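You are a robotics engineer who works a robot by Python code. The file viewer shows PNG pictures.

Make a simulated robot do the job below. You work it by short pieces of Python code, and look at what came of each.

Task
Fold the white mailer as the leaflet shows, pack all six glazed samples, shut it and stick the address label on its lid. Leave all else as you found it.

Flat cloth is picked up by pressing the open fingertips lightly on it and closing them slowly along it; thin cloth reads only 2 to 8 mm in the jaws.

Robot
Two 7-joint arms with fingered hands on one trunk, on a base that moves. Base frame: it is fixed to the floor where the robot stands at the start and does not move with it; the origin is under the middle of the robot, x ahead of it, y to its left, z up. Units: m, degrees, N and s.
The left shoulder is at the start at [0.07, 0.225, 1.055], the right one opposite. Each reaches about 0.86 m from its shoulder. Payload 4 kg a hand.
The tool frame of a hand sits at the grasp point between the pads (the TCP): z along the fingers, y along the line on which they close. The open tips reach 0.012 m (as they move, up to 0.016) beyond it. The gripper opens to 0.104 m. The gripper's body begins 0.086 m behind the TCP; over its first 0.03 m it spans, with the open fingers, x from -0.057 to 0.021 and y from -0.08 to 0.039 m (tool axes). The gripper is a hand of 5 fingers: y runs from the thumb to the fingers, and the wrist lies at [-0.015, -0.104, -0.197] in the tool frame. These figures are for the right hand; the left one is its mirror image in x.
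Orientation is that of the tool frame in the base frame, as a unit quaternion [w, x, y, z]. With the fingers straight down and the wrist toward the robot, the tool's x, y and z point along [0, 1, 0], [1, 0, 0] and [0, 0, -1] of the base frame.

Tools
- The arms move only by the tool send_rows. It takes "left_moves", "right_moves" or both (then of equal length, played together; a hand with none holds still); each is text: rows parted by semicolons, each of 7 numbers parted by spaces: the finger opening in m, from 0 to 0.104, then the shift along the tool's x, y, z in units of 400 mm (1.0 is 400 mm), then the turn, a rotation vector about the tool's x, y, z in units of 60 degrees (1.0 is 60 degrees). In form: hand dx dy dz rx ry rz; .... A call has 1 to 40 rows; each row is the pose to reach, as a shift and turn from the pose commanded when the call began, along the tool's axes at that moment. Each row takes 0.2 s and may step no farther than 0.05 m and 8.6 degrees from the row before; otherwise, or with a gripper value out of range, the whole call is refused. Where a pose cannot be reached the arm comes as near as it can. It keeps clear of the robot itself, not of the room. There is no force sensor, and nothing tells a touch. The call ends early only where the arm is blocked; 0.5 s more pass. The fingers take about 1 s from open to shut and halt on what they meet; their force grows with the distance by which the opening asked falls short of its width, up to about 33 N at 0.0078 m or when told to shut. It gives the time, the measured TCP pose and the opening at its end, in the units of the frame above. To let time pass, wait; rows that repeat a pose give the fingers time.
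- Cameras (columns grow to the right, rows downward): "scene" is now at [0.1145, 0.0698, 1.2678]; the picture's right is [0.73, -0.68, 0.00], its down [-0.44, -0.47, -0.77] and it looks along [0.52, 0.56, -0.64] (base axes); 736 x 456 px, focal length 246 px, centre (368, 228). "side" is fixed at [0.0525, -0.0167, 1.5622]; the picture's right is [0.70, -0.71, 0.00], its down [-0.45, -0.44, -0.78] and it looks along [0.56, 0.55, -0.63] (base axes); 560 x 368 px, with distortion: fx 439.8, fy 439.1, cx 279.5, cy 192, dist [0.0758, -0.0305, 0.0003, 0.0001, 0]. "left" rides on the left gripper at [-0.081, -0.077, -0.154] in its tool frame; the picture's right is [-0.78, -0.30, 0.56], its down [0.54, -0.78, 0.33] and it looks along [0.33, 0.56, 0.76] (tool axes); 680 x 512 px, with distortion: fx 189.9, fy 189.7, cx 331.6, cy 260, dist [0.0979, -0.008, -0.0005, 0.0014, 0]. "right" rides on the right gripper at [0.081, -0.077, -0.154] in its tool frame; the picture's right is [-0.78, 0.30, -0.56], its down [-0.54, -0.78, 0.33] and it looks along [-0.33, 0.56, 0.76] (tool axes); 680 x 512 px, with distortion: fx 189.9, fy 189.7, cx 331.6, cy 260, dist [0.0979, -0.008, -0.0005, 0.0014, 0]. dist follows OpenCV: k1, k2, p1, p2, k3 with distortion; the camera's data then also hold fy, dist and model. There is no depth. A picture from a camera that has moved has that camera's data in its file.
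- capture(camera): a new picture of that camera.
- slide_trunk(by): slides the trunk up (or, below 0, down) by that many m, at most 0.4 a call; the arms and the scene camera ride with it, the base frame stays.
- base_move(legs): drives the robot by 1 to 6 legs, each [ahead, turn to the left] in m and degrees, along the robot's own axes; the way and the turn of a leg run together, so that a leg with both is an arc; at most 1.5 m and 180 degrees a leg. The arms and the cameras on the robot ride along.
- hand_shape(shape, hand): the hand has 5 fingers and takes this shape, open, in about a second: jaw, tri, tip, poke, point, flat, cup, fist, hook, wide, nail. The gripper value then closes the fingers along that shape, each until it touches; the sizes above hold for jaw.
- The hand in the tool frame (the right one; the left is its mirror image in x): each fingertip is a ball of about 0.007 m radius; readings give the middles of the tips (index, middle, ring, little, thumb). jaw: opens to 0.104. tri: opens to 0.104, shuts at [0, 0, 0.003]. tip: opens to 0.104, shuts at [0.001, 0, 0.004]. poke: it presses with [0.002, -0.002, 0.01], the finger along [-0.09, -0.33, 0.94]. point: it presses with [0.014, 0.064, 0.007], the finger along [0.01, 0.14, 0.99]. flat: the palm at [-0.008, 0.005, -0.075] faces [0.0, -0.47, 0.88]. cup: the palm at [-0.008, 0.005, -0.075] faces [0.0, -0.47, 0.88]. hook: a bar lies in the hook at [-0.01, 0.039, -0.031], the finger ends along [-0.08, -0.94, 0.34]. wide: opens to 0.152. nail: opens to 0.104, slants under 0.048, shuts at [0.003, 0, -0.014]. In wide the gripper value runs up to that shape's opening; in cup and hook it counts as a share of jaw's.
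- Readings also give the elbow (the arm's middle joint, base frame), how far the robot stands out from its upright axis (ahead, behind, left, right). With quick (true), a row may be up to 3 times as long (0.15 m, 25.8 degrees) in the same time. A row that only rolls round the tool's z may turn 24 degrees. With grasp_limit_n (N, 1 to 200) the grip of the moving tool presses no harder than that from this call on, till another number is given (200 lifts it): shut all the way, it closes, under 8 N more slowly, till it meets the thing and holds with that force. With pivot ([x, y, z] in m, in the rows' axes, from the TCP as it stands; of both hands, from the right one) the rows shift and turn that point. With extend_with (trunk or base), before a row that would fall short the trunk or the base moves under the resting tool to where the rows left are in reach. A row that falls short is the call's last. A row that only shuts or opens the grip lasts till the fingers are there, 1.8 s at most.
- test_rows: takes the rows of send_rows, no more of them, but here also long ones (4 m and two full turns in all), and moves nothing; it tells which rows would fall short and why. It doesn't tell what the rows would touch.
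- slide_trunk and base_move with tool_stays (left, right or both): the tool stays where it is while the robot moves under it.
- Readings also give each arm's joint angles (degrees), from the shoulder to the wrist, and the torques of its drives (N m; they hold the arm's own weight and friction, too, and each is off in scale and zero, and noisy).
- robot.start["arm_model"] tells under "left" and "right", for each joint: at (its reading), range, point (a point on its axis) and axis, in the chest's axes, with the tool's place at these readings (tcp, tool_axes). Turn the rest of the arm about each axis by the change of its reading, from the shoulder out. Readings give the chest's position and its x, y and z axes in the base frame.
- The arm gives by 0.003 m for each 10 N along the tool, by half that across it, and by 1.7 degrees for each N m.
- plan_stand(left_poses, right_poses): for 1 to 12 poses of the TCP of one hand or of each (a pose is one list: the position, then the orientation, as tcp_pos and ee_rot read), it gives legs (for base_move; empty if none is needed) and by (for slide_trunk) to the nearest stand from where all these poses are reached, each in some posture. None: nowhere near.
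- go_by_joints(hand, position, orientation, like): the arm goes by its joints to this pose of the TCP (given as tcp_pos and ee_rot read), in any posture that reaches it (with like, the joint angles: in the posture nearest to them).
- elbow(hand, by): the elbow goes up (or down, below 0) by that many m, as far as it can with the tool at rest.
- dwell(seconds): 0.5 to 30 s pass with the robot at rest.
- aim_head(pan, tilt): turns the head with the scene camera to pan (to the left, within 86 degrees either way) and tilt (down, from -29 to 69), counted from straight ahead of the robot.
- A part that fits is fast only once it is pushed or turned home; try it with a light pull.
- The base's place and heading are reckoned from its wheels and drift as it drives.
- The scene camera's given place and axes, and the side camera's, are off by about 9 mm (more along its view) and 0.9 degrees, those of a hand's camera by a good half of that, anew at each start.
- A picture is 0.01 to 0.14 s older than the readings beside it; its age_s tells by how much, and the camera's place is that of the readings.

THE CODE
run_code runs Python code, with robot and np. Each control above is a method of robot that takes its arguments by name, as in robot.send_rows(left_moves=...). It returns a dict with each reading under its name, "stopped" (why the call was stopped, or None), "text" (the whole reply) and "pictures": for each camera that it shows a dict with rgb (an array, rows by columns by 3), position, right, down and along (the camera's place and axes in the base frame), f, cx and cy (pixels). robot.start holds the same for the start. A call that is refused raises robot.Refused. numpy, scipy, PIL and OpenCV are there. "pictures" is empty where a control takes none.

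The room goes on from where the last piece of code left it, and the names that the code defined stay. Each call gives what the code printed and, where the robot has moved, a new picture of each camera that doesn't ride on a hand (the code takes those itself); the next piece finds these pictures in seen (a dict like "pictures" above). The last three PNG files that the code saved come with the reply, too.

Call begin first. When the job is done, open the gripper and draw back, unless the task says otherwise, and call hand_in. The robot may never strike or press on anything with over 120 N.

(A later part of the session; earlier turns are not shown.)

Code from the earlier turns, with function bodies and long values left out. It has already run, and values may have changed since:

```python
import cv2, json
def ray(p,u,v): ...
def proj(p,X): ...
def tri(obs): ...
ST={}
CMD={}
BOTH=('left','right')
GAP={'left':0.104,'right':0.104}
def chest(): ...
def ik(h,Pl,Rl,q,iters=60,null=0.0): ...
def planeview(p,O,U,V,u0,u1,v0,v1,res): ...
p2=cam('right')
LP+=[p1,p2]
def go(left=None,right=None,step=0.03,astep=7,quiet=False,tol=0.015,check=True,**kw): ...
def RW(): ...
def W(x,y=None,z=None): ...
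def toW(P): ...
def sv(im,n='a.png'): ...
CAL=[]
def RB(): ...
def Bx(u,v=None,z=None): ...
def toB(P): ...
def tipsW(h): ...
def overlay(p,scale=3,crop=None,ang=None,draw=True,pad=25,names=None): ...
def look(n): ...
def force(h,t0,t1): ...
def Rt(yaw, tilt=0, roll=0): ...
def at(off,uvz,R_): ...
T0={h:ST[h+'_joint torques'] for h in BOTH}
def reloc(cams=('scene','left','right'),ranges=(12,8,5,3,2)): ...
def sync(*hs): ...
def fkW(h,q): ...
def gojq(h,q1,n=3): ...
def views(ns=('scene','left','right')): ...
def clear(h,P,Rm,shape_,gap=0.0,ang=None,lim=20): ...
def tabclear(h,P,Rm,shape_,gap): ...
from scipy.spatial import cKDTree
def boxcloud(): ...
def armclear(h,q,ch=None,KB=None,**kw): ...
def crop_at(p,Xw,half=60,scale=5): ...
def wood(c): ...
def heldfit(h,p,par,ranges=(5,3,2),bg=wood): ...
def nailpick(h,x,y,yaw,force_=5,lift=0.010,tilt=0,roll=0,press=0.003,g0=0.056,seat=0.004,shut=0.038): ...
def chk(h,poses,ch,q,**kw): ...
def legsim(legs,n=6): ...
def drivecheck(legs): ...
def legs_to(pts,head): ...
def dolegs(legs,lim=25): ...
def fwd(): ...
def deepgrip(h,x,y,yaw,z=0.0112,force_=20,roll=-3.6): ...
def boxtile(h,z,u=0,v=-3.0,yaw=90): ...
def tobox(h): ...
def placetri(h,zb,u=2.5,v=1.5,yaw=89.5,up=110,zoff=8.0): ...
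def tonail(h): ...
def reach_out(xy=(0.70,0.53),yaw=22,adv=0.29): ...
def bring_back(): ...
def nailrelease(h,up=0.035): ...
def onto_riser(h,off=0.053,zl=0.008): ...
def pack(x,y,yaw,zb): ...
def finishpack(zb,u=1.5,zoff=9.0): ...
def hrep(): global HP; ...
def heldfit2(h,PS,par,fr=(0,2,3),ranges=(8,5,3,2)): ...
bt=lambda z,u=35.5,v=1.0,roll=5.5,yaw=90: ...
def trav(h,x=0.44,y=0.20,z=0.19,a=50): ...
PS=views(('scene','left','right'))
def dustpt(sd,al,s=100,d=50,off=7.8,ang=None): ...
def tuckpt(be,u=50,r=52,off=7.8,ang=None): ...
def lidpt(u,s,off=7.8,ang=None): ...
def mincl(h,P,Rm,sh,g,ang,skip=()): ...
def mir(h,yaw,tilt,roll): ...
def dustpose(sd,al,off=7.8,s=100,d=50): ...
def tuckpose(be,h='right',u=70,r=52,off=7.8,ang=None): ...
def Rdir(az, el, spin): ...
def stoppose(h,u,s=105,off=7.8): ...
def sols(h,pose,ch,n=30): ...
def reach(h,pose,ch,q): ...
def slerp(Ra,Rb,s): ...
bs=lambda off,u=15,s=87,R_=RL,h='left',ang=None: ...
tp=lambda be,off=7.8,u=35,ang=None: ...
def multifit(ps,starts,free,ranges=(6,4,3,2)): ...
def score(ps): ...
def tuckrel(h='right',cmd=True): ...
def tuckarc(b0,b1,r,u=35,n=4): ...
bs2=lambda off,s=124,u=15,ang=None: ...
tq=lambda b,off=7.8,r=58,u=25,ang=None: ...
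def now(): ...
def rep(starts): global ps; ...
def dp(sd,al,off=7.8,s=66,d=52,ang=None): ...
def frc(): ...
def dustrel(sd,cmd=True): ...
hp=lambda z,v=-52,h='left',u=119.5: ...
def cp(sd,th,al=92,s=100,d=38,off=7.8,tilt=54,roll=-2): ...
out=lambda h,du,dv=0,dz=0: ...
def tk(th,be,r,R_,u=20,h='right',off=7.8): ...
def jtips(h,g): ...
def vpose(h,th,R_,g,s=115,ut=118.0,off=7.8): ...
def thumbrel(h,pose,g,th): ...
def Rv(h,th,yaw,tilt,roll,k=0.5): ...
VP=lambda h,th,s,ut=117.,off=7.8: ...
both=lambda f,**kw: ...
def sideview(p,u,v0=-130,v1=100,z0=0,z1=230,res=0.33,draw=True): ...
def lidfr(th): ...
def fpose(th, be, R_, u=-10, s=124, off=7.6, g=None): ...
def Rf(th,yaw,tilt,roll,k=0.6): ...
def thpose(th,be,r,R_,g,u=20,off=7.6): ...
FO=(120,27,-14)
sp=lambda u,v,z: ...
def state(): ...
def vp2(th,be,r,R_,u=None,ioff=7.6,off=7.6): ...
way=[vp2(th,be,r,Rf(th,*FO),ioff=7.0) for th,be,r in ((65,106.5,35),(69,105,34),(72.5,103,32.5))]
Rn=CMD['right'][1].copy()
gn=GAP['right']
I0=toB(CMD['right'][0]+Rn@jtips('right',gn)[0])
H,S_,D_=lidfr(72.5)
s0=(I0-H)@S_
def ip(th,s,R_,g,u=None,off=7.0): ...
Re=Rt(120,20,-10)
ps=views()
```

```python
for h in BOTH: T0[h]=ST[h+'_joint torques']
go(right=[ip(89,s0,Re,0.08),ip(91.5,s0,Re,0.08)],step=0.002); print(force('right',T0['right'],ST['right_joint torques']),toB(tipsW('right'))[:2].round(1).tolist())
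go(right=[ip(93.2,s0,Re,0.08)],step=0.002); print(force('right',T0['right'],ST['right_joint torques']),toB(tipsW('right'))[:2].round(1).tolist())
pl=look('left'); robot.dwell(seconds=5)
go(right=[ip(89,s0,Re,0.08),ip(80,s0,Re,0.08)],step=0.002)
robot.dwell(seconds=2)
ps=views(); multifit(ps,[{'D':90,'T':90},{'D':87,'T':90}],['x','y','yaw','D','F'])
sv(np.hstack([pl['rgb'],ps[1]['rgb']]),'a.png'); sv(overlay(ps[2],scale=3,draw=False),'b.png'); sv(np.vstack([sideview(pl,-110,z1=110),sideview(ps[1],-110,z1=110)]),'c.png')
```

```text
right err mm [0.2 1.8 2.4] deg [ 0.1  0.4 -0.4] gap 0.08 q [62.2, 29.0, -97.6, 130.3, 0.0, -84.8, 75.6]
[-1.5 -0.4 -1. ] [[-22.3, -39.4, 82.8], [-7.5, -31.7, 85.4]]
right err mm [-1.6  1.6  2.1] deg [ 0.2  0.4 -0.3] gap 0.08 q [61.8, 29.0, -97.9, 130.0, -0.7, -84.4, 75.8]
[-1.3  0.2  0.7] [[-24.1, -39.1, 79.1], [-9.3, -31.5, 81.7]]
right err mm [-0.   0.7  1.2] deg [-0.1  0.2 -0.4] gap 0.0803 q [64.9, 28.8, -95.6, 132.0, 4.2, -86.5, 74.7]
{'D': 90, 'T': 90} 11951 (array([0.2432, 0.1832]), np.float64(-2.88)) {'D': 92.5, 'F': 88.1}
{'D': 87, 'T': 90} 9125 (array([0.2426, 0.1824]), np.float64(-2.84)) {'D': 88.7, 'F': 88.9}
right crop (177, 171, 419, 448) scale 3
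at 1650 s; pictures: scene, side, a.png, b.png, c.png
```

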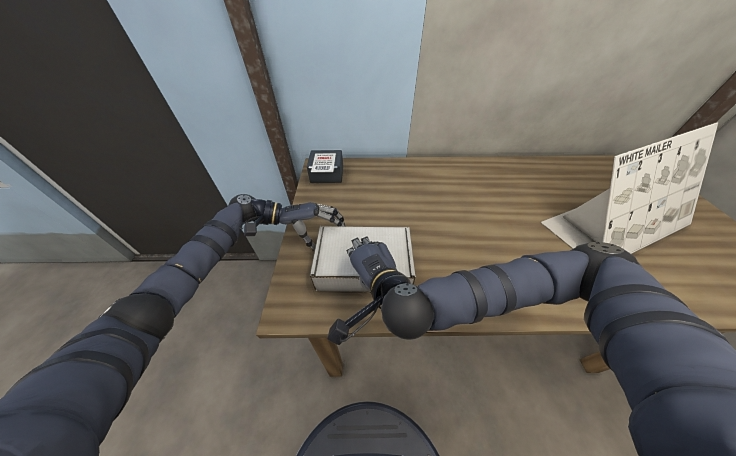

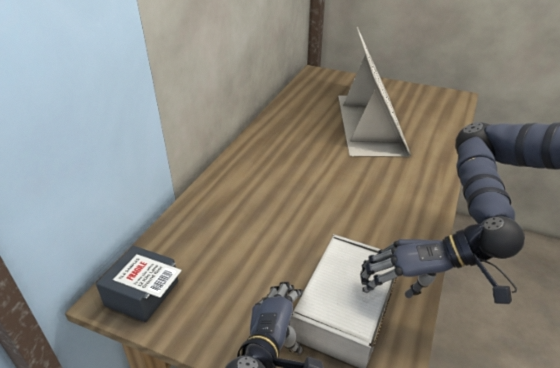

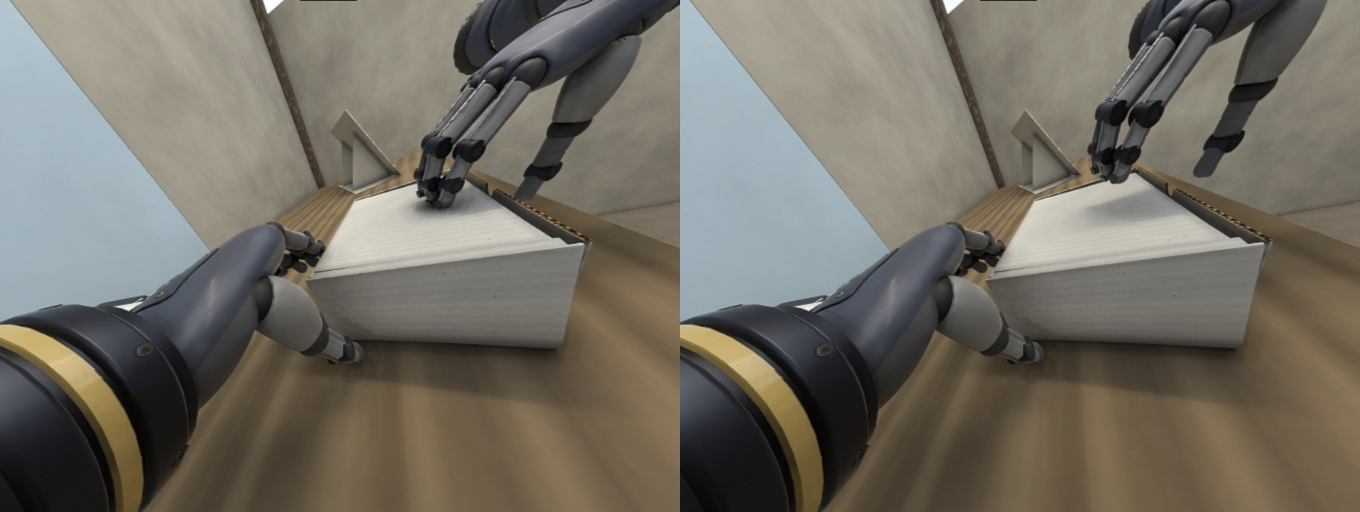

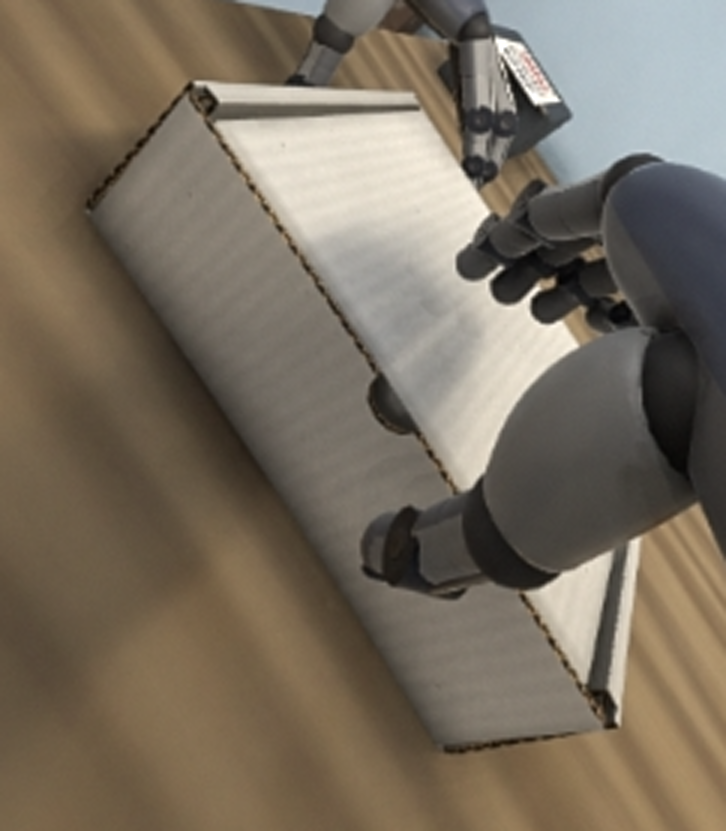

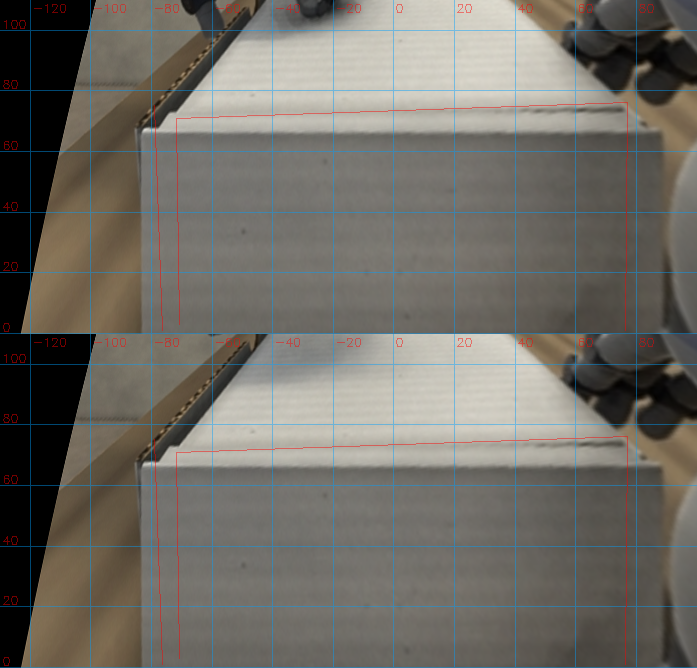

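```python
P,Rr=CMD['right']; go(right=[(P+[0,0,0.07],Rr)],step=0.015,quiet=True)
go(left=[sp(-65,103,70),sp(-160,110,100),sp(-220,60,190)],step=0.015,quiet=True)
ps=views(); multifit(ps,[{'D':92,'T':90}],['x','y','yaw','D','F']); now()
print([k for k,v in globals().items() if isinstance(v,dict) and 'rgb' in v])
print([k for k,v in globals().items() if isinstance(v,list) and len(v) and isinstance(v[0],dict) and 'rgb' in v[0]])
import os; print(sorted(os.listdir('.')))
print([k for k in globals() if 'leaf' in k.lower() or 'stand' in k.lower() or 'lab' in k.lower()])
```

```text
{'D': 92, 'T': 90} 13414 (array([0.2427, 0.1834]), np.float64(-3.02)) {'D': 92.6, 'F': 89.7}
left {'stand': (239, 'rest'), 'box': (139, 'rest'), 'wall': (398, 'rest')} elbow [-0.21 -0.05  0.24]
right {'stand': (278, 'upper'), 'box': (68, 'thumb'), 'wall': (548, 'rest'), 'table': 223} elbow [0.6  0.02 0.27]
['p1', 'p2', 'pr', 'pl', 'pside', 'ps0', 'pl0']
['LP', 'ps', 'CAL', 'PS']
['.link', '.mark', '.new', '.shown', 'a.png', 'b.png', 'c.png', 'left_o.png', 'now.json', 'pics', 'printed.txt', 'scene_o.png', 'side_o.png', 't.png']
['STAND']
at 1656 s; pictures: scene, side
```

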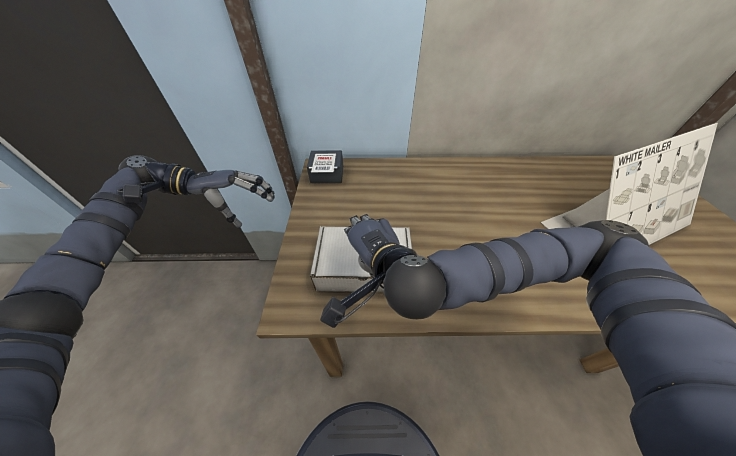

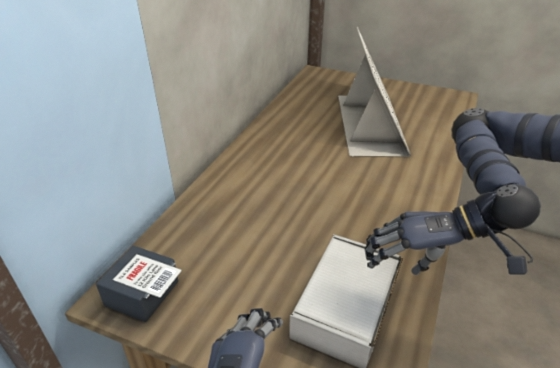

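```python
ims=[]
for k in ['p1','p2','pr','pl0','ps0']:
    v=globals()[k]; im=cv2.resize(v['rgb'],(340,256)); cv2.putText(im,k,(5,20),0,0.7,(255,0,0),2); ims.append(im)
for nm in ('LP','CAL','PS'):
    for i,v in enumerate(globals()[nm][:7]):
        im=cv2.resize(v['rgb'],(340,256)); cv2.putText(im,nm+str(i),(5,20),0,0.7,(255,0,0),2); ims.append(im)
print(len(LP),len(CAL),len(PS))
while len(ims)%4: ims.append(np.zeros_like(ims[0]))
sv(np.vstack([np.hstack(ims[i:i+4]) for i in range(0,len(ims),4)]),'a.png')
```

```text
3 20 3
at 1656 s; pictures: a.png
```

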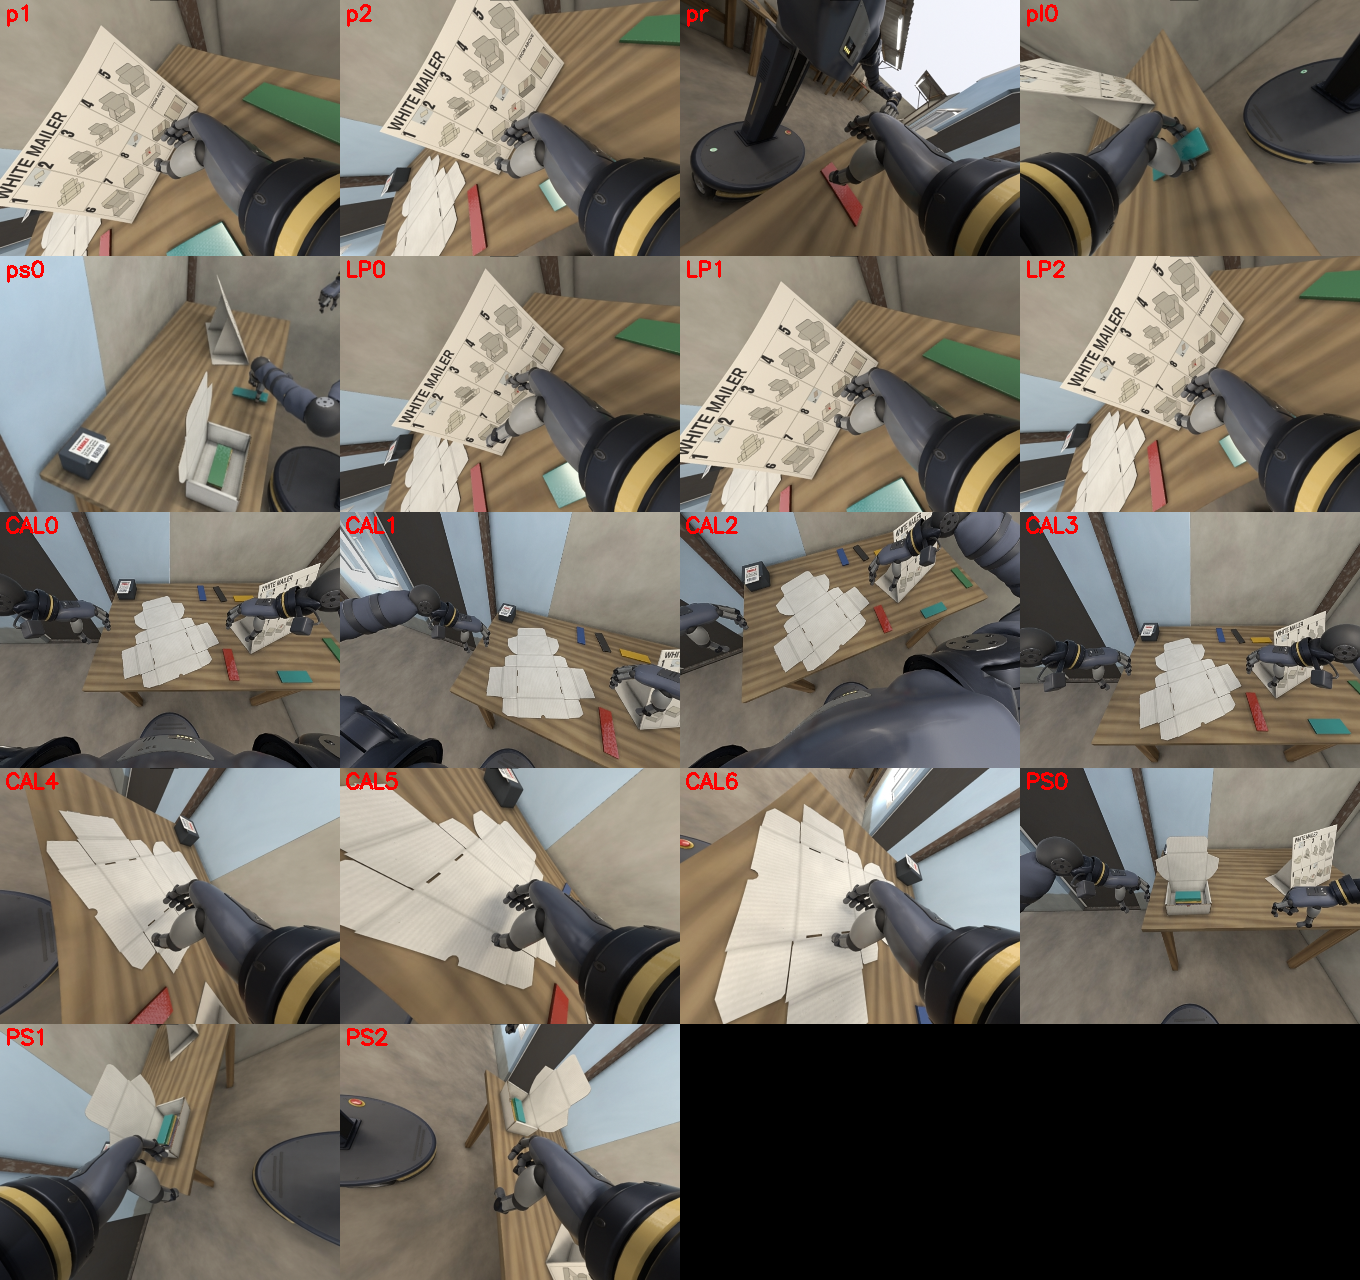

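```python
def undist_view(p,uc,vc,half_deg,n=700,roll=0):
    o,d=ray(p,uc,vc); d=d/np.linalg.norm(d); up=np.array([0,0,1.]); r=np.cross(d,up); r/=np.linalg.norm(r); u=np.cross(r,d); t=np.tan(np.radians(half_deg))
    return planeview(p,o+d,r,u,-t,t,-t,t,2*t/n)
sv(np.hstack([undist_view(p2,360,170,26),undist_view(LP[2],365,160,26)]),'a.png')
```

```text
at 1656 s; pictures: a.png
```

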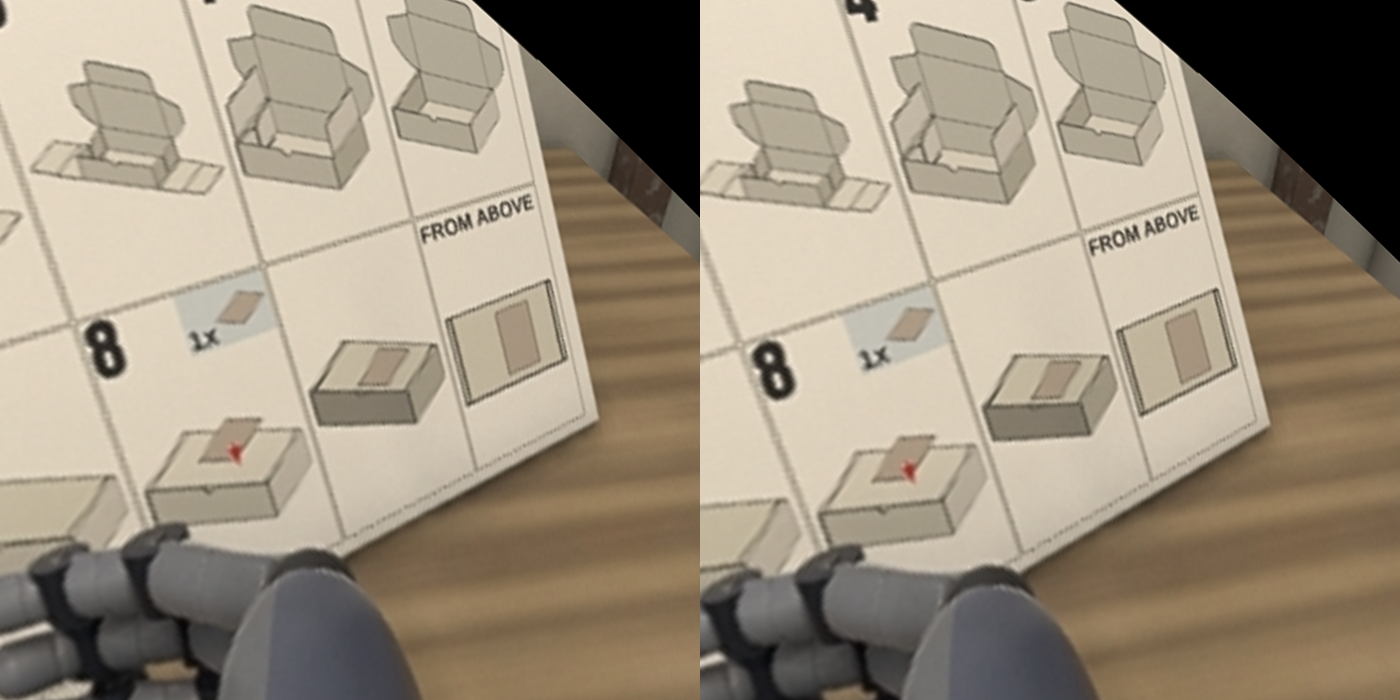

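```python
outs=[]
for p_,uc,vc,src in ((p2,360,170,[(446,318),(550,280),(568,357),(468,406)]),(LP[2],365,160,[(416,328),(518,289),(536,365),(441,416)])):
    im=undist_view(p_,uc,vc,26,n=2100)
    Hm=cv2.getPerspectiveTransform(np.float32(src)*3,np.float32([(-121.3,77.3),(121.3,77.3),(121.3,-77.3),(-121.3,-77.3)])*np.float32([2.5,-2.5])+np.float32([350,250]))
    o=cv2.warpPerspective(im,Hm,(700,500),flags=cv2.INTER_CUBIC); ov=o.copy()
    for u in range(-120,121,20): cv2.line(ov,(int(350+u*2.5),0),(int(350+u*2.5),500),(0,150,255),1); cv2.putText(ov,str(u),(int(352+u*2.5),14),0,0.4,(255,0,0),1)
    for v in range(-80,81,20): cv2.line(ov,(0,int(250-v*2.5)),(700,int(250-v*2.5)),(0,150,255),1); cv2.putText(ov,str(v),(2,int(248-v*2.5)),0,0.4,(255,0,0),1)
    outs.append(cv2.addWeighted(ov,.4,o,.6,0))
sv(np.hstack(outs),'a.png')
pside=look('side'); sv(np.hstack([crop_at(pside,W(0.105,0.6,0.07),half=60,scale=6),crop_at(look('scene'),W(0.105,0.6,0.07),half=30,scale=12)]),'b.png')
```

```text
at 1656 s; pictures: a.png, b.png
```

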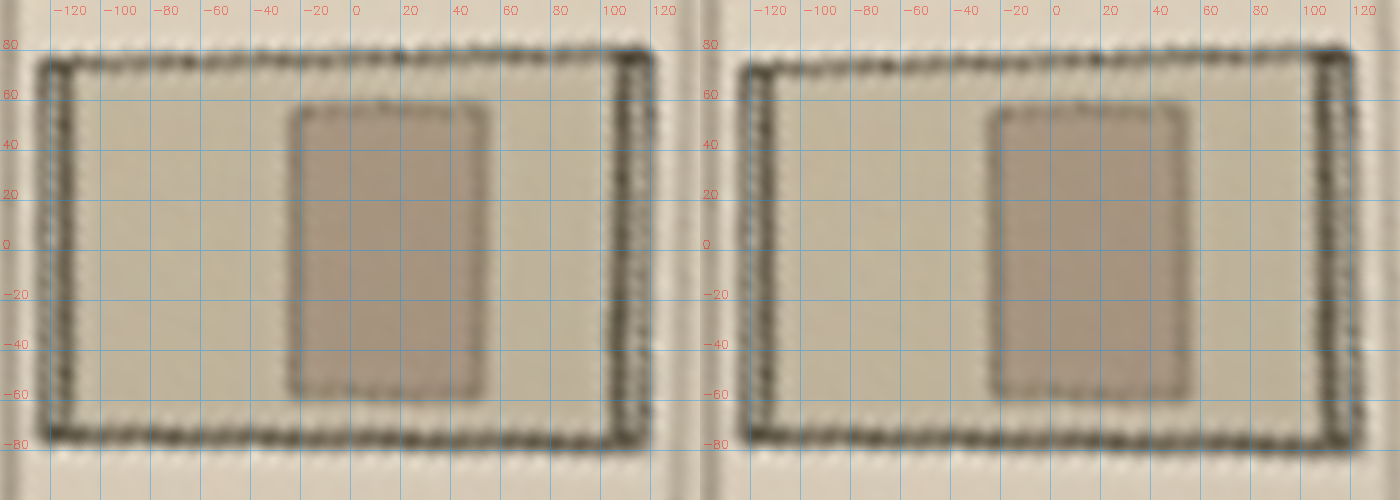

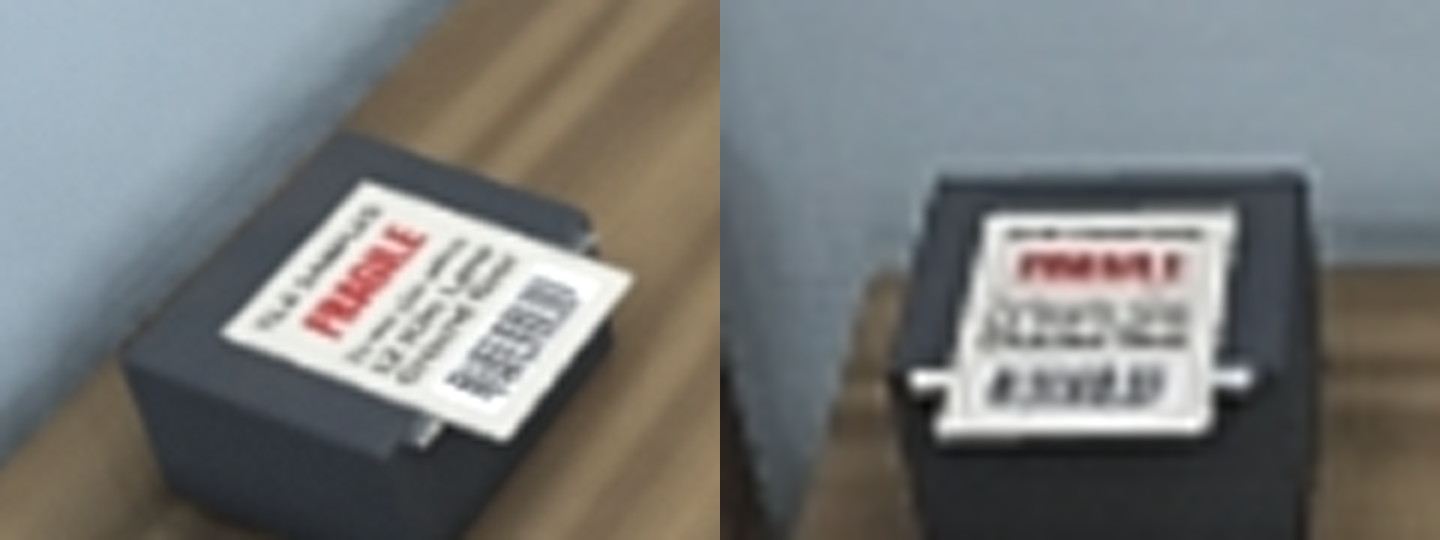

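```python
go(right=[(Bx(120,0,200),Rt(150,15,0),0.06),(Bx(240,20,200),Rt(165,15,0),0.06)],step=0.025)
dolegs([[0.08,0]],lim=25); reloc(); KB=cKDTree(boxcloud()); chn=chest(); now()
def Rdw(az,el,spin): return RW()@RB().T@Rdir(az,el,spin)
for az,el,spn in ((90,0,180),(75,0,180),(60,0,180),(105,0,180),(75,-25,0),(60,-25,0)):
    print(az,el,spn); S_=sols('left',(W(0.105,0.545,0.075),Rdw(az,el,spn)),chn,16)
```

```text
right err mm [0.1 0.5 1.8] deg [ 0.2  0.2 -0.2] gap 0.0615 q [76.1, 67.2, -74.0, 97.4, 124.9, -57.9, -54.1]
end [ 0.239 -0.249  0.376 89.292]
stopped None [ 0.238 -0.248  0.375] 89.0
reloc 0.12 [-1.4 -0.   0. ] chest [ 0.236 -0.249  0.375] heading 88.9
left {'stand': (172, 'rest'), 'box': (156, 'index'), 'wall': (317, 'rest')} elbow [-0.21  0.03  0.24]
right {'stand': (163, 'fore'), 'box': (146, 'index'), 'wall': (389, 'rest'), 'table': 273} elbow [ 0.76 -0.05  0.34]
90 0 180
    [  64.   20.  -80.   63.   20.  -47. -113.] m 43 elbow [-0.08  0.11  0.24]
    [  61.   19.  -74.   63.   18.  -48. -117.] m 42 elbow [-0.07  0.11  0.23]
    [  54.   17.  -59.   63.   12.  -50. -127.] m 40 elbow [-0.06  0.09  0.2 ]
    [  79.   19. -109.   63.   30.  -41.  -94.] m 38 elbow [-0.07  0.14  0.31]
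    [  44.    6.  -31.   63.   -1.  -52. -147.] m 25 elbow [-0.01  0.07  0.15]
    [  94.    8. -145.   63.   38.  -30.  -66.] m 2 elbow [-0.01  0.16  0.38]
    [  94.    8. -145.   63. -142.   30.  114.] m 2 elbow [-0.01  0.16  0.38]
75 0 180
    [  76.   26. -102.   64.   35.  -28. -115.] m 45 elbow [-0.11  0.12  0.3 ]
    [  66.   26.  -83.   64.   34.  -33. -131.] m 41 elbow [-0.11  0.11  0.25]
    [  65.   26.  -82.   64.   34.  -33. -132.] m 40 elbow [-0.11  0.11  0.25]
    [  55.   23.  -62.   64.   30.  -39. -147.] m 25 elbow [-0.1   0.09  0.21]
    [  53.   22.  -57.   64.   29.  -40. -150.] m 22 elbow [-0.09  0.08  0.2 ]
    [  56.   23.  -63.   64. -150.   38.   34.] m 14 elbow [-0.1   0.09  0.21]
    [  45.   15.  -37.   64. -157.   45.   15.] m 7 elbow [-0.06  0.07  0.16]
    [  94.   16. -142.   64. -159.   17.  114.] m 5 elbow [-0.06  0.15  0.38]
60 0 180
    [  54.   25.  -55.   60. -122.   35.   -6.] m 42 elbow [-0.11  0.08  0.21]
    [  46.   17.  -34.   60. -132.   43.  -16.] m 32 elbow [-0.07  0.07  0.17]
    [  43.   10.  -17.   60. -141.   50.  -25.] m 23 elbow [-0.03  0.06  0.15]
    [  89.   23. -132.   60.   81.   -1. -147.] m 15 elbow [-0.09  0.14  0.36]
    [  90.   22. -134.   60.   15.   -0.  -80.] m 13 elbow [-0.09  0.14  0.36]
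    [  90.   22. -134.   60.  -35.   -0.  -29.] m 13 elbow [-0.09  0.14  0.36]
    [  90.   22. -134.   60.  -47.   -0.  -17.] m 13 elbow [-0.09  0.14  0.36]
    [  81.   27. -114.   60.   82.  -10. -163.] m 9 elbow [-0.12  0.13  0.32]
105 0 180
    [  60.   10.  -69.   54.    8.  -60. -107.] m 33 elbow [-0.02  0.12  0.22]
    [  60.   10.  -68.   54.    7.  -60. -108.] m 33 elbow [-0.02  0.12  0.22]
    [  59.    9.  -66.   54.    6.  -60. -109.] m 32 elbow [-0.02  0.11  0.22]
    [  57.    8.  -60.   54.    2.  -60. -112.] m 31 elbow [-0.01  0.11  0.2 ]
    [  52.    4.  -46.   54.   -7.  -60. -120.] m 27 elbow [0.01 0.09 0.18]
    [  43.  -12.   -8.   54.  -33.  -53. -142.] m 11 elbow [0.09 0.06 0.15]
    [ 45.  -7. -19.  54. 155.  56.  44.] m 9 elbow [0.06 0.07 0.16]
    [  91.    1. -144.   54. -126.   42.  111.] m 3 elbow [0.03 0.16 0.37]
75 -25 0
    [ 51.  22. -71.  51.  84.  35. -23.] m 45 elbow [-0.09  0.07  0.18]
    [ 36.   8. -20.  51.   6.  19.  12.] m 31 elbow [-0.02  0.03  0.12]
    [ 34.  -5.   9.  50. -54.  25.  45.] m 18 elbow [0.04 0.03 0.11]
    [  74.   18. -131.   51.  129.   58.  -13.] m 16 elbow [-0.07  0.13  0.28]
    [ 61.  23. -95.  50. -77. -45. 158.] m 14 elbow [-0.09  0.1   0.22]
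    [  35.   -9.   19.   50.  112.  -29. -130.] m 14 elbow [0.06 0.03 0.12]
    [  37.  -13.   27.   51.  103.  -32. -127.] m 10 elbow [0.08 0.03 0.13]
    [ 38. -14.  31.  51. -82.  34.  53.] m 9 elbow [0.09 0.04 0.13]
60 -25 0
    [ 51.  20. -59.  38.  30.  35.  25.] m 36 elbow [-0.08  0.08  0.18]
    [ 59.  22. -88.  38.  63.  42.  15.] m 36 elbow [-0.09  0.1   0.22]
    [ 42.   8. -13.  38. -36.  36.  51.] m 31 elbow [-0.03  0.06  0.14]
    [  42.   -1.   17.   38.  108.  -44. -120.] m 22 elbow [0.02 0.06 0.14]
    [ 47.  -9.  44.  38. -99.  54.  61.] m 14 elbow [0.05 0.07 0.16]
    [  50.  -11.   56.   38.   70.  -58. -120.] m 12 elbow [0.07 0.08 0.17]
    [  50.  -12.   59.   38.   67.  -59. -121.] m 11 elbow [0.07 0.08 0.17]
    [  63.  -14.  102.   38.   32.  -69. -131.] m 9 elbow [0.08 0.11 0.23]
at 1661 s; pictures: scene, side
```

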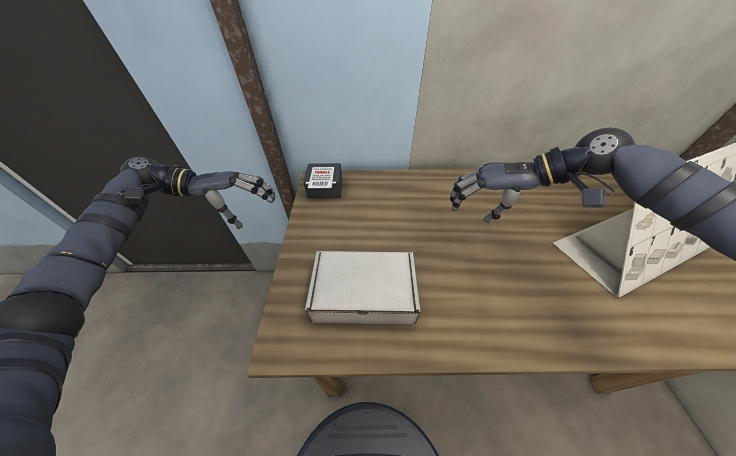

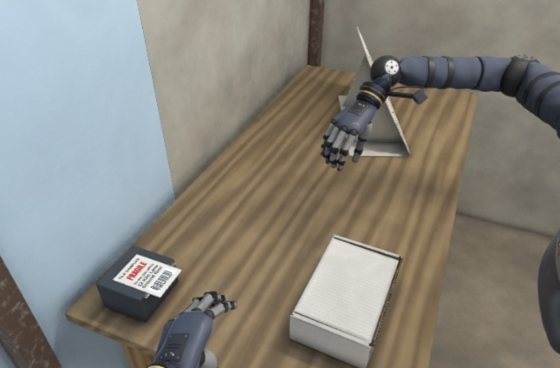

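```python
RU=Rdw(90,0,180); pv=(W(0.09,0.42,0.17),RU)
q0=np.array(ST['left_joint angles']); q1,ok=ik('left',chn[1].T@(pv[0]-chn[0]),chn[1].T@RU,np.array([64,25,-80,80,20,-55,-113.]),200); print(q0,q1.round(0),ok)
for s in np.linspace(0,1,7):
    q=q0*(1-s)+q1*s; P,Rr,_=fkW('left',q); print(round(s,2),toW(P).round(2),armclear('left',q,chn,KB=KB,shape_='jaw',gap=0.09))
```

```text
[ 52.1  45.8 -36.5  61.3 125.7 -87.  -61.3] [  66.   38.  -77.  105.   21.  -73. -107.] True
0.0 [-0.02  0.32  0.17] {'stand': (172, 'rest'), 'box': (156, 'index'), 'wall': (317, 'rest')}
0.17 [-0.    0.33  0.11] {'stand': (147, 'rest'), 'box': (98, 'index'), 'wall': (328, 'body'), 'table': 182}
0.33 [-0.01  0.34  0.08] {'stand': (139, 'rest'), 'box': (81, 'index'), 'wall': (336, 'body'), 'table': 137}
0.5 [-0.01  0.36  0.07] {'stand': (131, 'rest'), 'box': (81, 'index'), 'wall': (331, 'thumb'), 'table': 106}
0.67 [0.   0.39 0.08] {'stand': (119, 'rest'), 'box': (85, 'body'), 'wall': (299, 'thumb'), 'table': 95}
0.83 [0.04 0.42 0.12] {'stand': (99, 'rest'), 'box': (79, 'body'), 'wall': (281, 'thumb'), 'table': 103}
1.0 [0.09 0.42 0.17] {'stand': (97, 'rest'), 'box': (79, 'body'), 'wall': (288, 'rest'), 'table': 126}
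at 1661 s; pictures: none, as the robot has not moved
```

```python
P,Rr=CMD['left']; go(left=[(P+[0,0,0.09],Rr,0.05)],step=0.025)
pv=(W(0.06,0.42,0.24),RU); q0=np.array(ST['left_joint angles']); q1,ok=ik('left',chn[1].T@(pv[0]-chn[0]),chn[1].T@RU,q1,200); print(q1.round(0),ok)
zs=[toW(fkW('left',q0*(1-s)+q1*s)[0])[2] for s in np.linspace(0,1,7)]; print(np.round(zs,2))
if min(zs)>0.12 and ok:
    gojq('left',q1,n=3); sync('left')
    LB=[]
    for pos in ((0.15,0.47,0.17),(0.10,0.47,0.11)):
        go(left=[(W(*pos),RU,0.05)],step=0.02); LB.append(look('left'))
    now(); sv(np.hstack([p['rgb'] for p in LB]),'a.png')
```

```text
left err mm [-0.7 -0.3  0.8] deg [-0.1  0.  -0. ] gap 0.0531 q [59.5, 47.4, -34.2, 65.3, 125.6, -89.9, -50.3]
[  72.   43.  -73.  109.   31.  -76. -113.] True
[0.26 0.2  0.17 0.16 0.17 0.2  0.24]
left goj None err mm [0.1 0.4 1. ] deg [0.1 0.2 0.1] q [63.2, 45.7, -46.3, 80.2, 93.3, -85.4, -70.9]
left goj None err mm [ 0.4  0.7 -0.2] deg [ 0.1  0.  -0.2] q [67.5, 44.4, -59.4, 94.7, 62.2, -80.6, -92.3]
left goj None err mm [0.7 1.4 1.3] deg [ 0.   0.3 -0. ] q [72.4, 43.2, -73.4, 109.4, 31.0, -75.4, -112.6]
left err mm [ 1.5 -2.  -1.1] deg [-0.1  0.1 -0. ] gap 0.0498 q [68.8, 25.2, -78.1, 89.7, 21.6, -70.5, -108.8]
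left err mm [-0.2 -0.5 -1. ] deg [-0.   0.   0.1] gap 0.0498 q [63.0, 31.2, -79.7, 88.8, 17.2, -61.6, -107.2]
left {'stand': (39, 'rest'), 'box': (66, 'body'), 'wall': (238, 'rest'), 'table': 65} elbow [-0.13  0.09  0.25]
right {'stand': (163, 'fore'), 'box': (146, 'index'), 'wall': (389, 'rest'), 'table': 273} elbow [ 0.76 -0.05  0.34]
at 1670 s; pictures: scene, side, a.png
```

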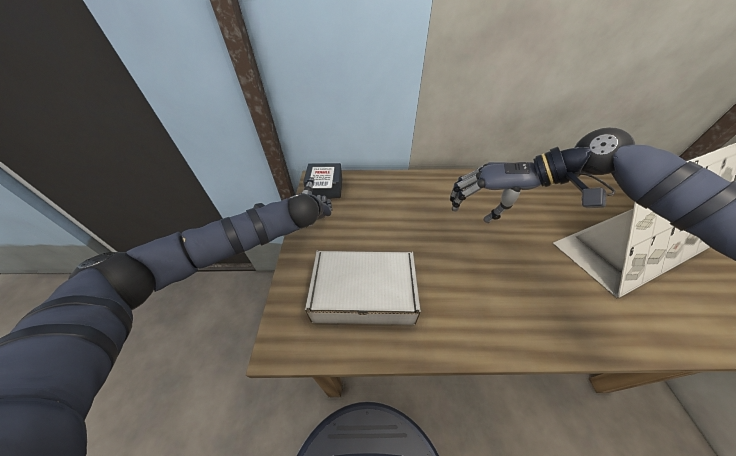

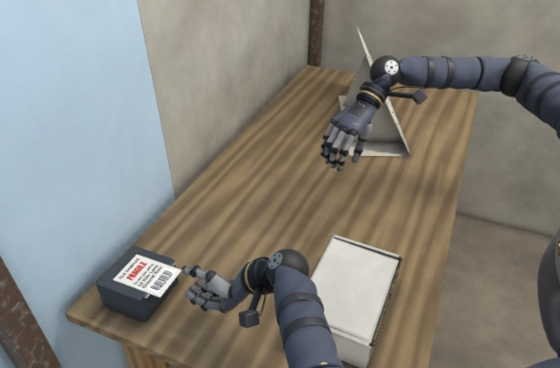

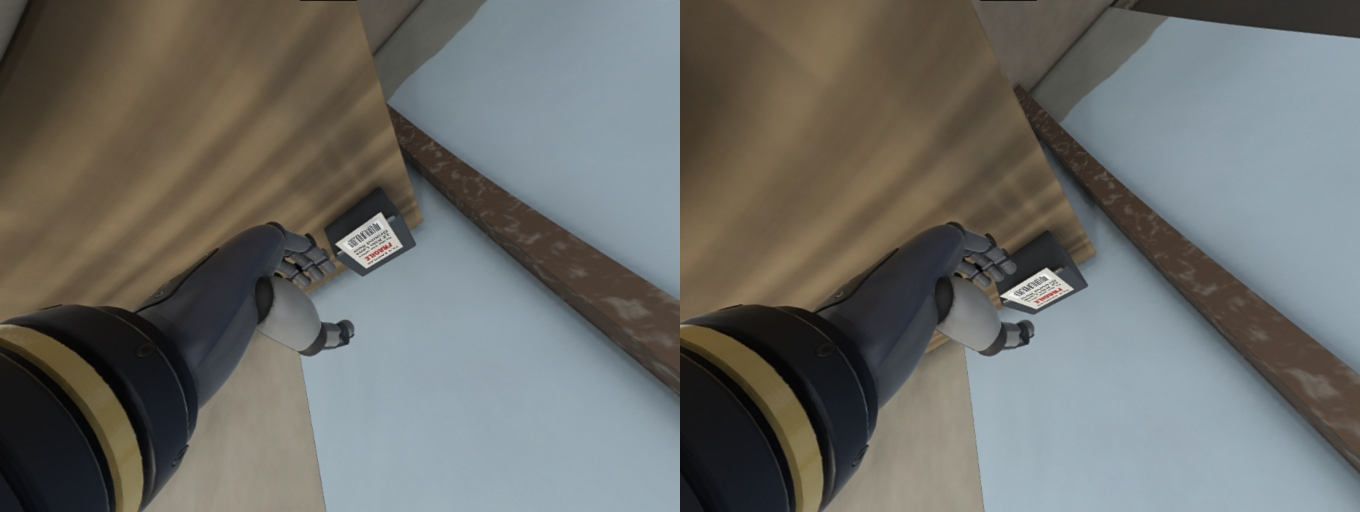

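```python
for pos in ((0.10,0.47,0.19),(0.07,0.56,0.19),(0.19,0.56,0.19)):
    go(left=[(W(*pos),RU,0.05)],step=0.02,quiet=True); LB.append(look('left'))
def upview(p,X,half=0.09,n=450):
    o=p['position']; d=X-o; D=np.linalg.norm(d); d=d/D; r=np.cross(d,[0,0,1.]); r/=np.linalg.norm(r); u=np.cross(r,d)
    return planeview(p,X,r,u,-half,half,-half,half,2*half/n)[:n,:n],(X,r,u,half,n)
Xl=W(0.105,0.585,0.075); VW=[upview(p,Xl) for p in LB+[pside]]
sv(np.vstack([np.hstack([v[0] for v in VW[:3]]),np.hstack([v[0] for v in VW[3:6]])]),'a.png')
```

```text
at 1674 s; pictures: scene, side, a.png
```

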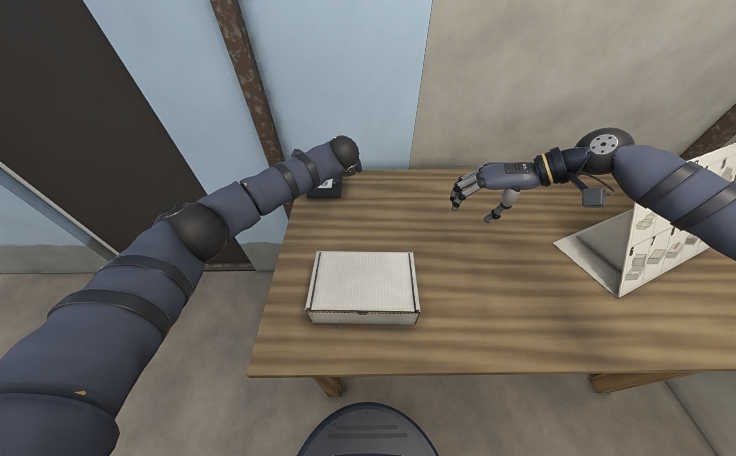

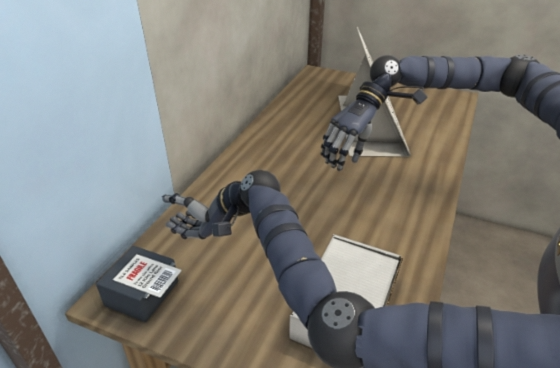

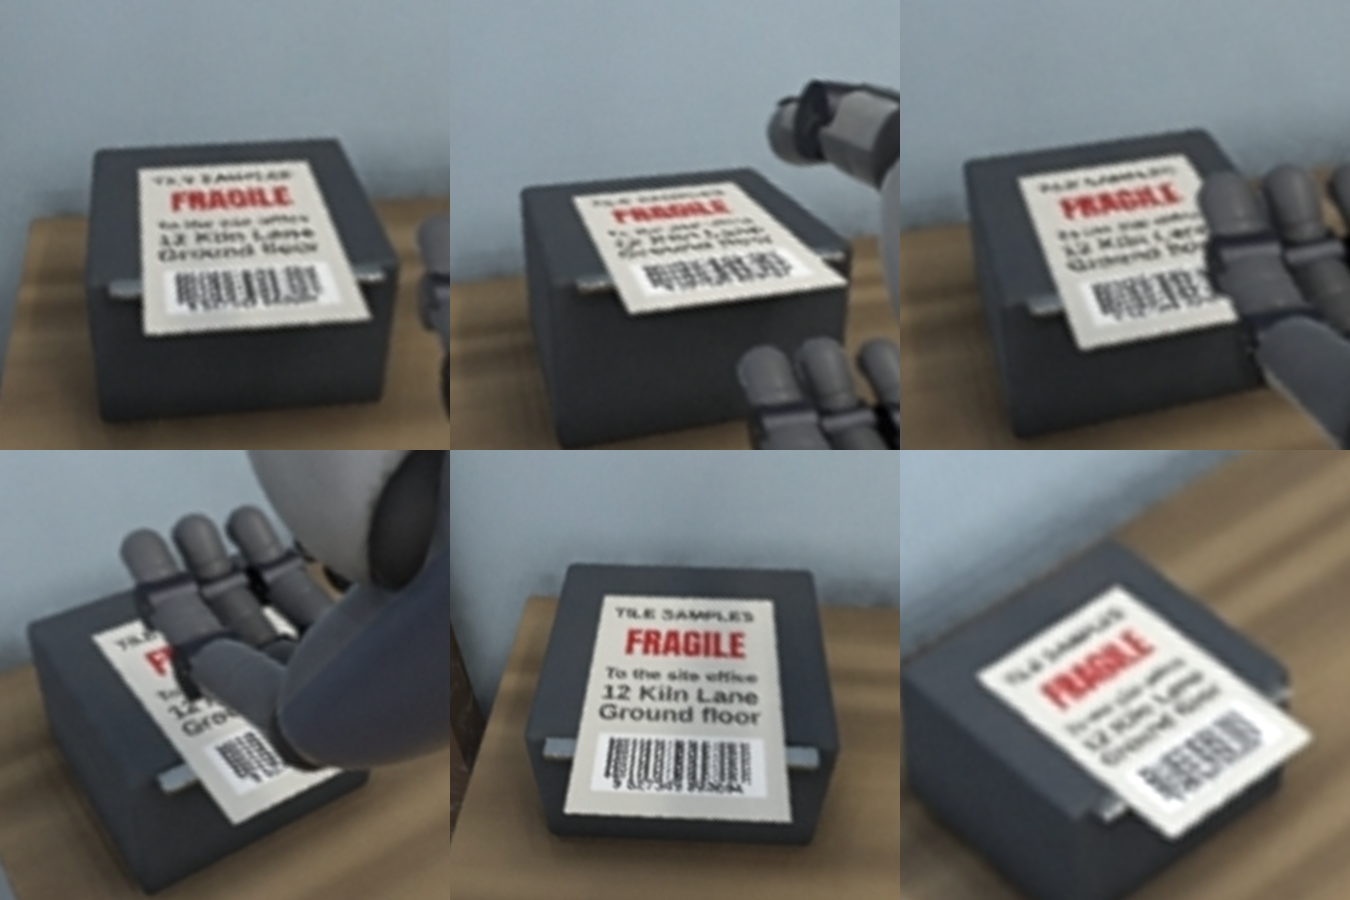

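```python
PV=LB+[pside]
def px(i,x,y):
    X,r,u,half,n=VW[i][1]; x-=450*(i%3); y-=450*(i//3); P=X+(-half+x*2*half/n)*r+(half-y*2*half/n)*u; uv=proj(PV[i],P)[0]; return (PV[i],uv[0],uv[1])
ob={'FL':[(0,144,334),(1,633,313),(2,1083,349),(3,233,825),(4,565,813)],
    'FR':[(0,370,318),(1,848,283),(4,791,822)],
    'BL':[(0,138,168),(1,574,196),(2,1019,177),(3,92,634),(4,604,596)],
    'BR':[(0,307,161),(1,734,182),(2,1186,155),(4,772,599)],
    'barL':[(0,111,293),(1,578,288),(2,1031,311),(3,162,786),(4,544,752)],
    'barR':[(0,384,277),(1,843,257),(4,818,762)],
    'dFL':[(0,86,281),(1,543,280),(4,526,734)],'dFR':[(0,399,266),(1,851,245),(4,838,742)],
    'dBL':[(0,93,150),(1,521,188),(2,964,160),(3,27,622),(4,567,563)],'bFL':[(0,102,421),(2,1016,438),(3,149,893)]}
LC={}
for k,o in ob.items():
    X,res=tri([px(*a) for a in o]); LC[k]=toW(X); print(k,(toW(X)*1000).round(1),res)
print('w',np.linalg.norm(LC['FL']-LC['FR']),np.linalg.norm(LC['BL']-LC['BR']),'l',np.linalg.norm(LC['FL']-LC['BL']),np.linalg.norm(LC['FR']-LC['BR']))
for k,a in (('FL',(5,1173,840)),('FR',(5,1313,738)),('BL',(5,976,673)),('BR',(5,1117,586))):
    X,res=tri([px(*b) for b in ob[k]+[a]]); print(k,(toW(X)*1000).round(1),res)
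```

```text
FL [ 70.1 522.7  72.7] [0.001, 0.0015, 0.0008, 0.0016, 0.0009]
FR [145.7 519.6  74.4] [0.001, 0.0008, 0.0006]
BL [ 72.1 636.4  74.3] [0.0012, 0.0016, 0.0004, 0.0016, 0.0016]
BR [148.4 632.5  75. ] [0.0012, 0.001, 0.0009, 0.0013]
barL [ 58.4 550.5  70.3] [0.001, 0.0008, 0.0008, 0.0017, 0.0015]
barR [158.8 546.6  71. ] [0.0011, 0.0009, 0.0009]
dFL [ 49.3 557.5  71.3] [0.0012, 0.0011, 0.0009]
dFR [167.5 555.8  70.2] [0.0007, 0.0004, 0.0011]
dBL [ 51.7 662.1  72.3] [0.0007, 0.0015, 0.0004, 0.0013, 0.0013]
bFL [ 50.1 558.3  -0.8] [0.0005, 0.0008, 0.0004]
w 0.07569654668380964 0.0764101023260561 l 0.11373533291775627 0.11289660235379137
FL [ 69.2 520.7  72.2] [0.0028, 0.0023, 0.0017, 0.0028, 0.0014, 0.0094]
FR [143.6 516.8  74.3] [0.0034, 0.0011, 0.0027, 0.007]
BL [ 70.9 634.4  74. ] [0.0028, 0.0022, 0.0016, 0.0029, 0.0006, 0.0082]
BR [146.5 630.4  74.7] [0.003, 0.0015, 0.0019, 0.0022, 0.0075]
at 1674 s; pictures: none, as the robot has not moved
```

```python
Lf=np.array([0.1079,0.5211,0.0738]); Laz=88.0; e=np.array([np.cos(np.radians(Laz)),np.sin(np.radians(Laz)),0]); RP=Rdw(Laz,0,180)
lp=lambda d,dz=0: (W(Lf+e*d+[0,0,dz]),RP)
go(left=[(W(0.12,0.47,0.18),RP,0.036),(W(Lf-e*0.045+[0,0,0.03]),RP),lp(-0.025)],step=0.02)
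for h in BOTH: T0[h]=ST[h+'_joint torques']
go(left=[lp(0.009)],step=0.006); now()
print((toW(tipsW('left'))*1000).round(1).tolist())
p=look('left'); pside=look('side'); sv(np.hstack([upview(p,W(Lf+e*0.03),0.07,650)[0],upview(pside,W(Lf+e*0.03),0.09,650)[0]]),'a.png')
```

```text
left err mm [-0.5 -1.6 -1.9] deg [-0.1  0.1  0.3] gap 0.0374 q [61.3, 27.0, -80.2, 78.2, 15.9, -53.5, -108.9]
left err mm [-2.   0.1 -2. ] deg [-0.1 -0.   0.2] gap 0.0374 q [63.4, 22.6, -80.2, 67.8, 19.2, -48.4, -112.7]
left {'stand': (15, 'thumb'), 'box': (75, 'fore'), 'wall': (178, 'index'), 'table': 29} elbow [-0.09  0.11  0.24]
right {'stand': (163, 'fore'), 'box': (146, 'index'), 'wall': (389, 'rest'), 'table': 272} elbow [ 0.76 -0.05  0.34]
[[101.1, 535.2, 47.4], [117.7, 534.8, 46.0], [133.1, 530.7, 45.9], [148.5, 518.3, 44.7], [106.7, 534.1, 98.3]]
at 1679 s; pictures: scene, side, a.png
```

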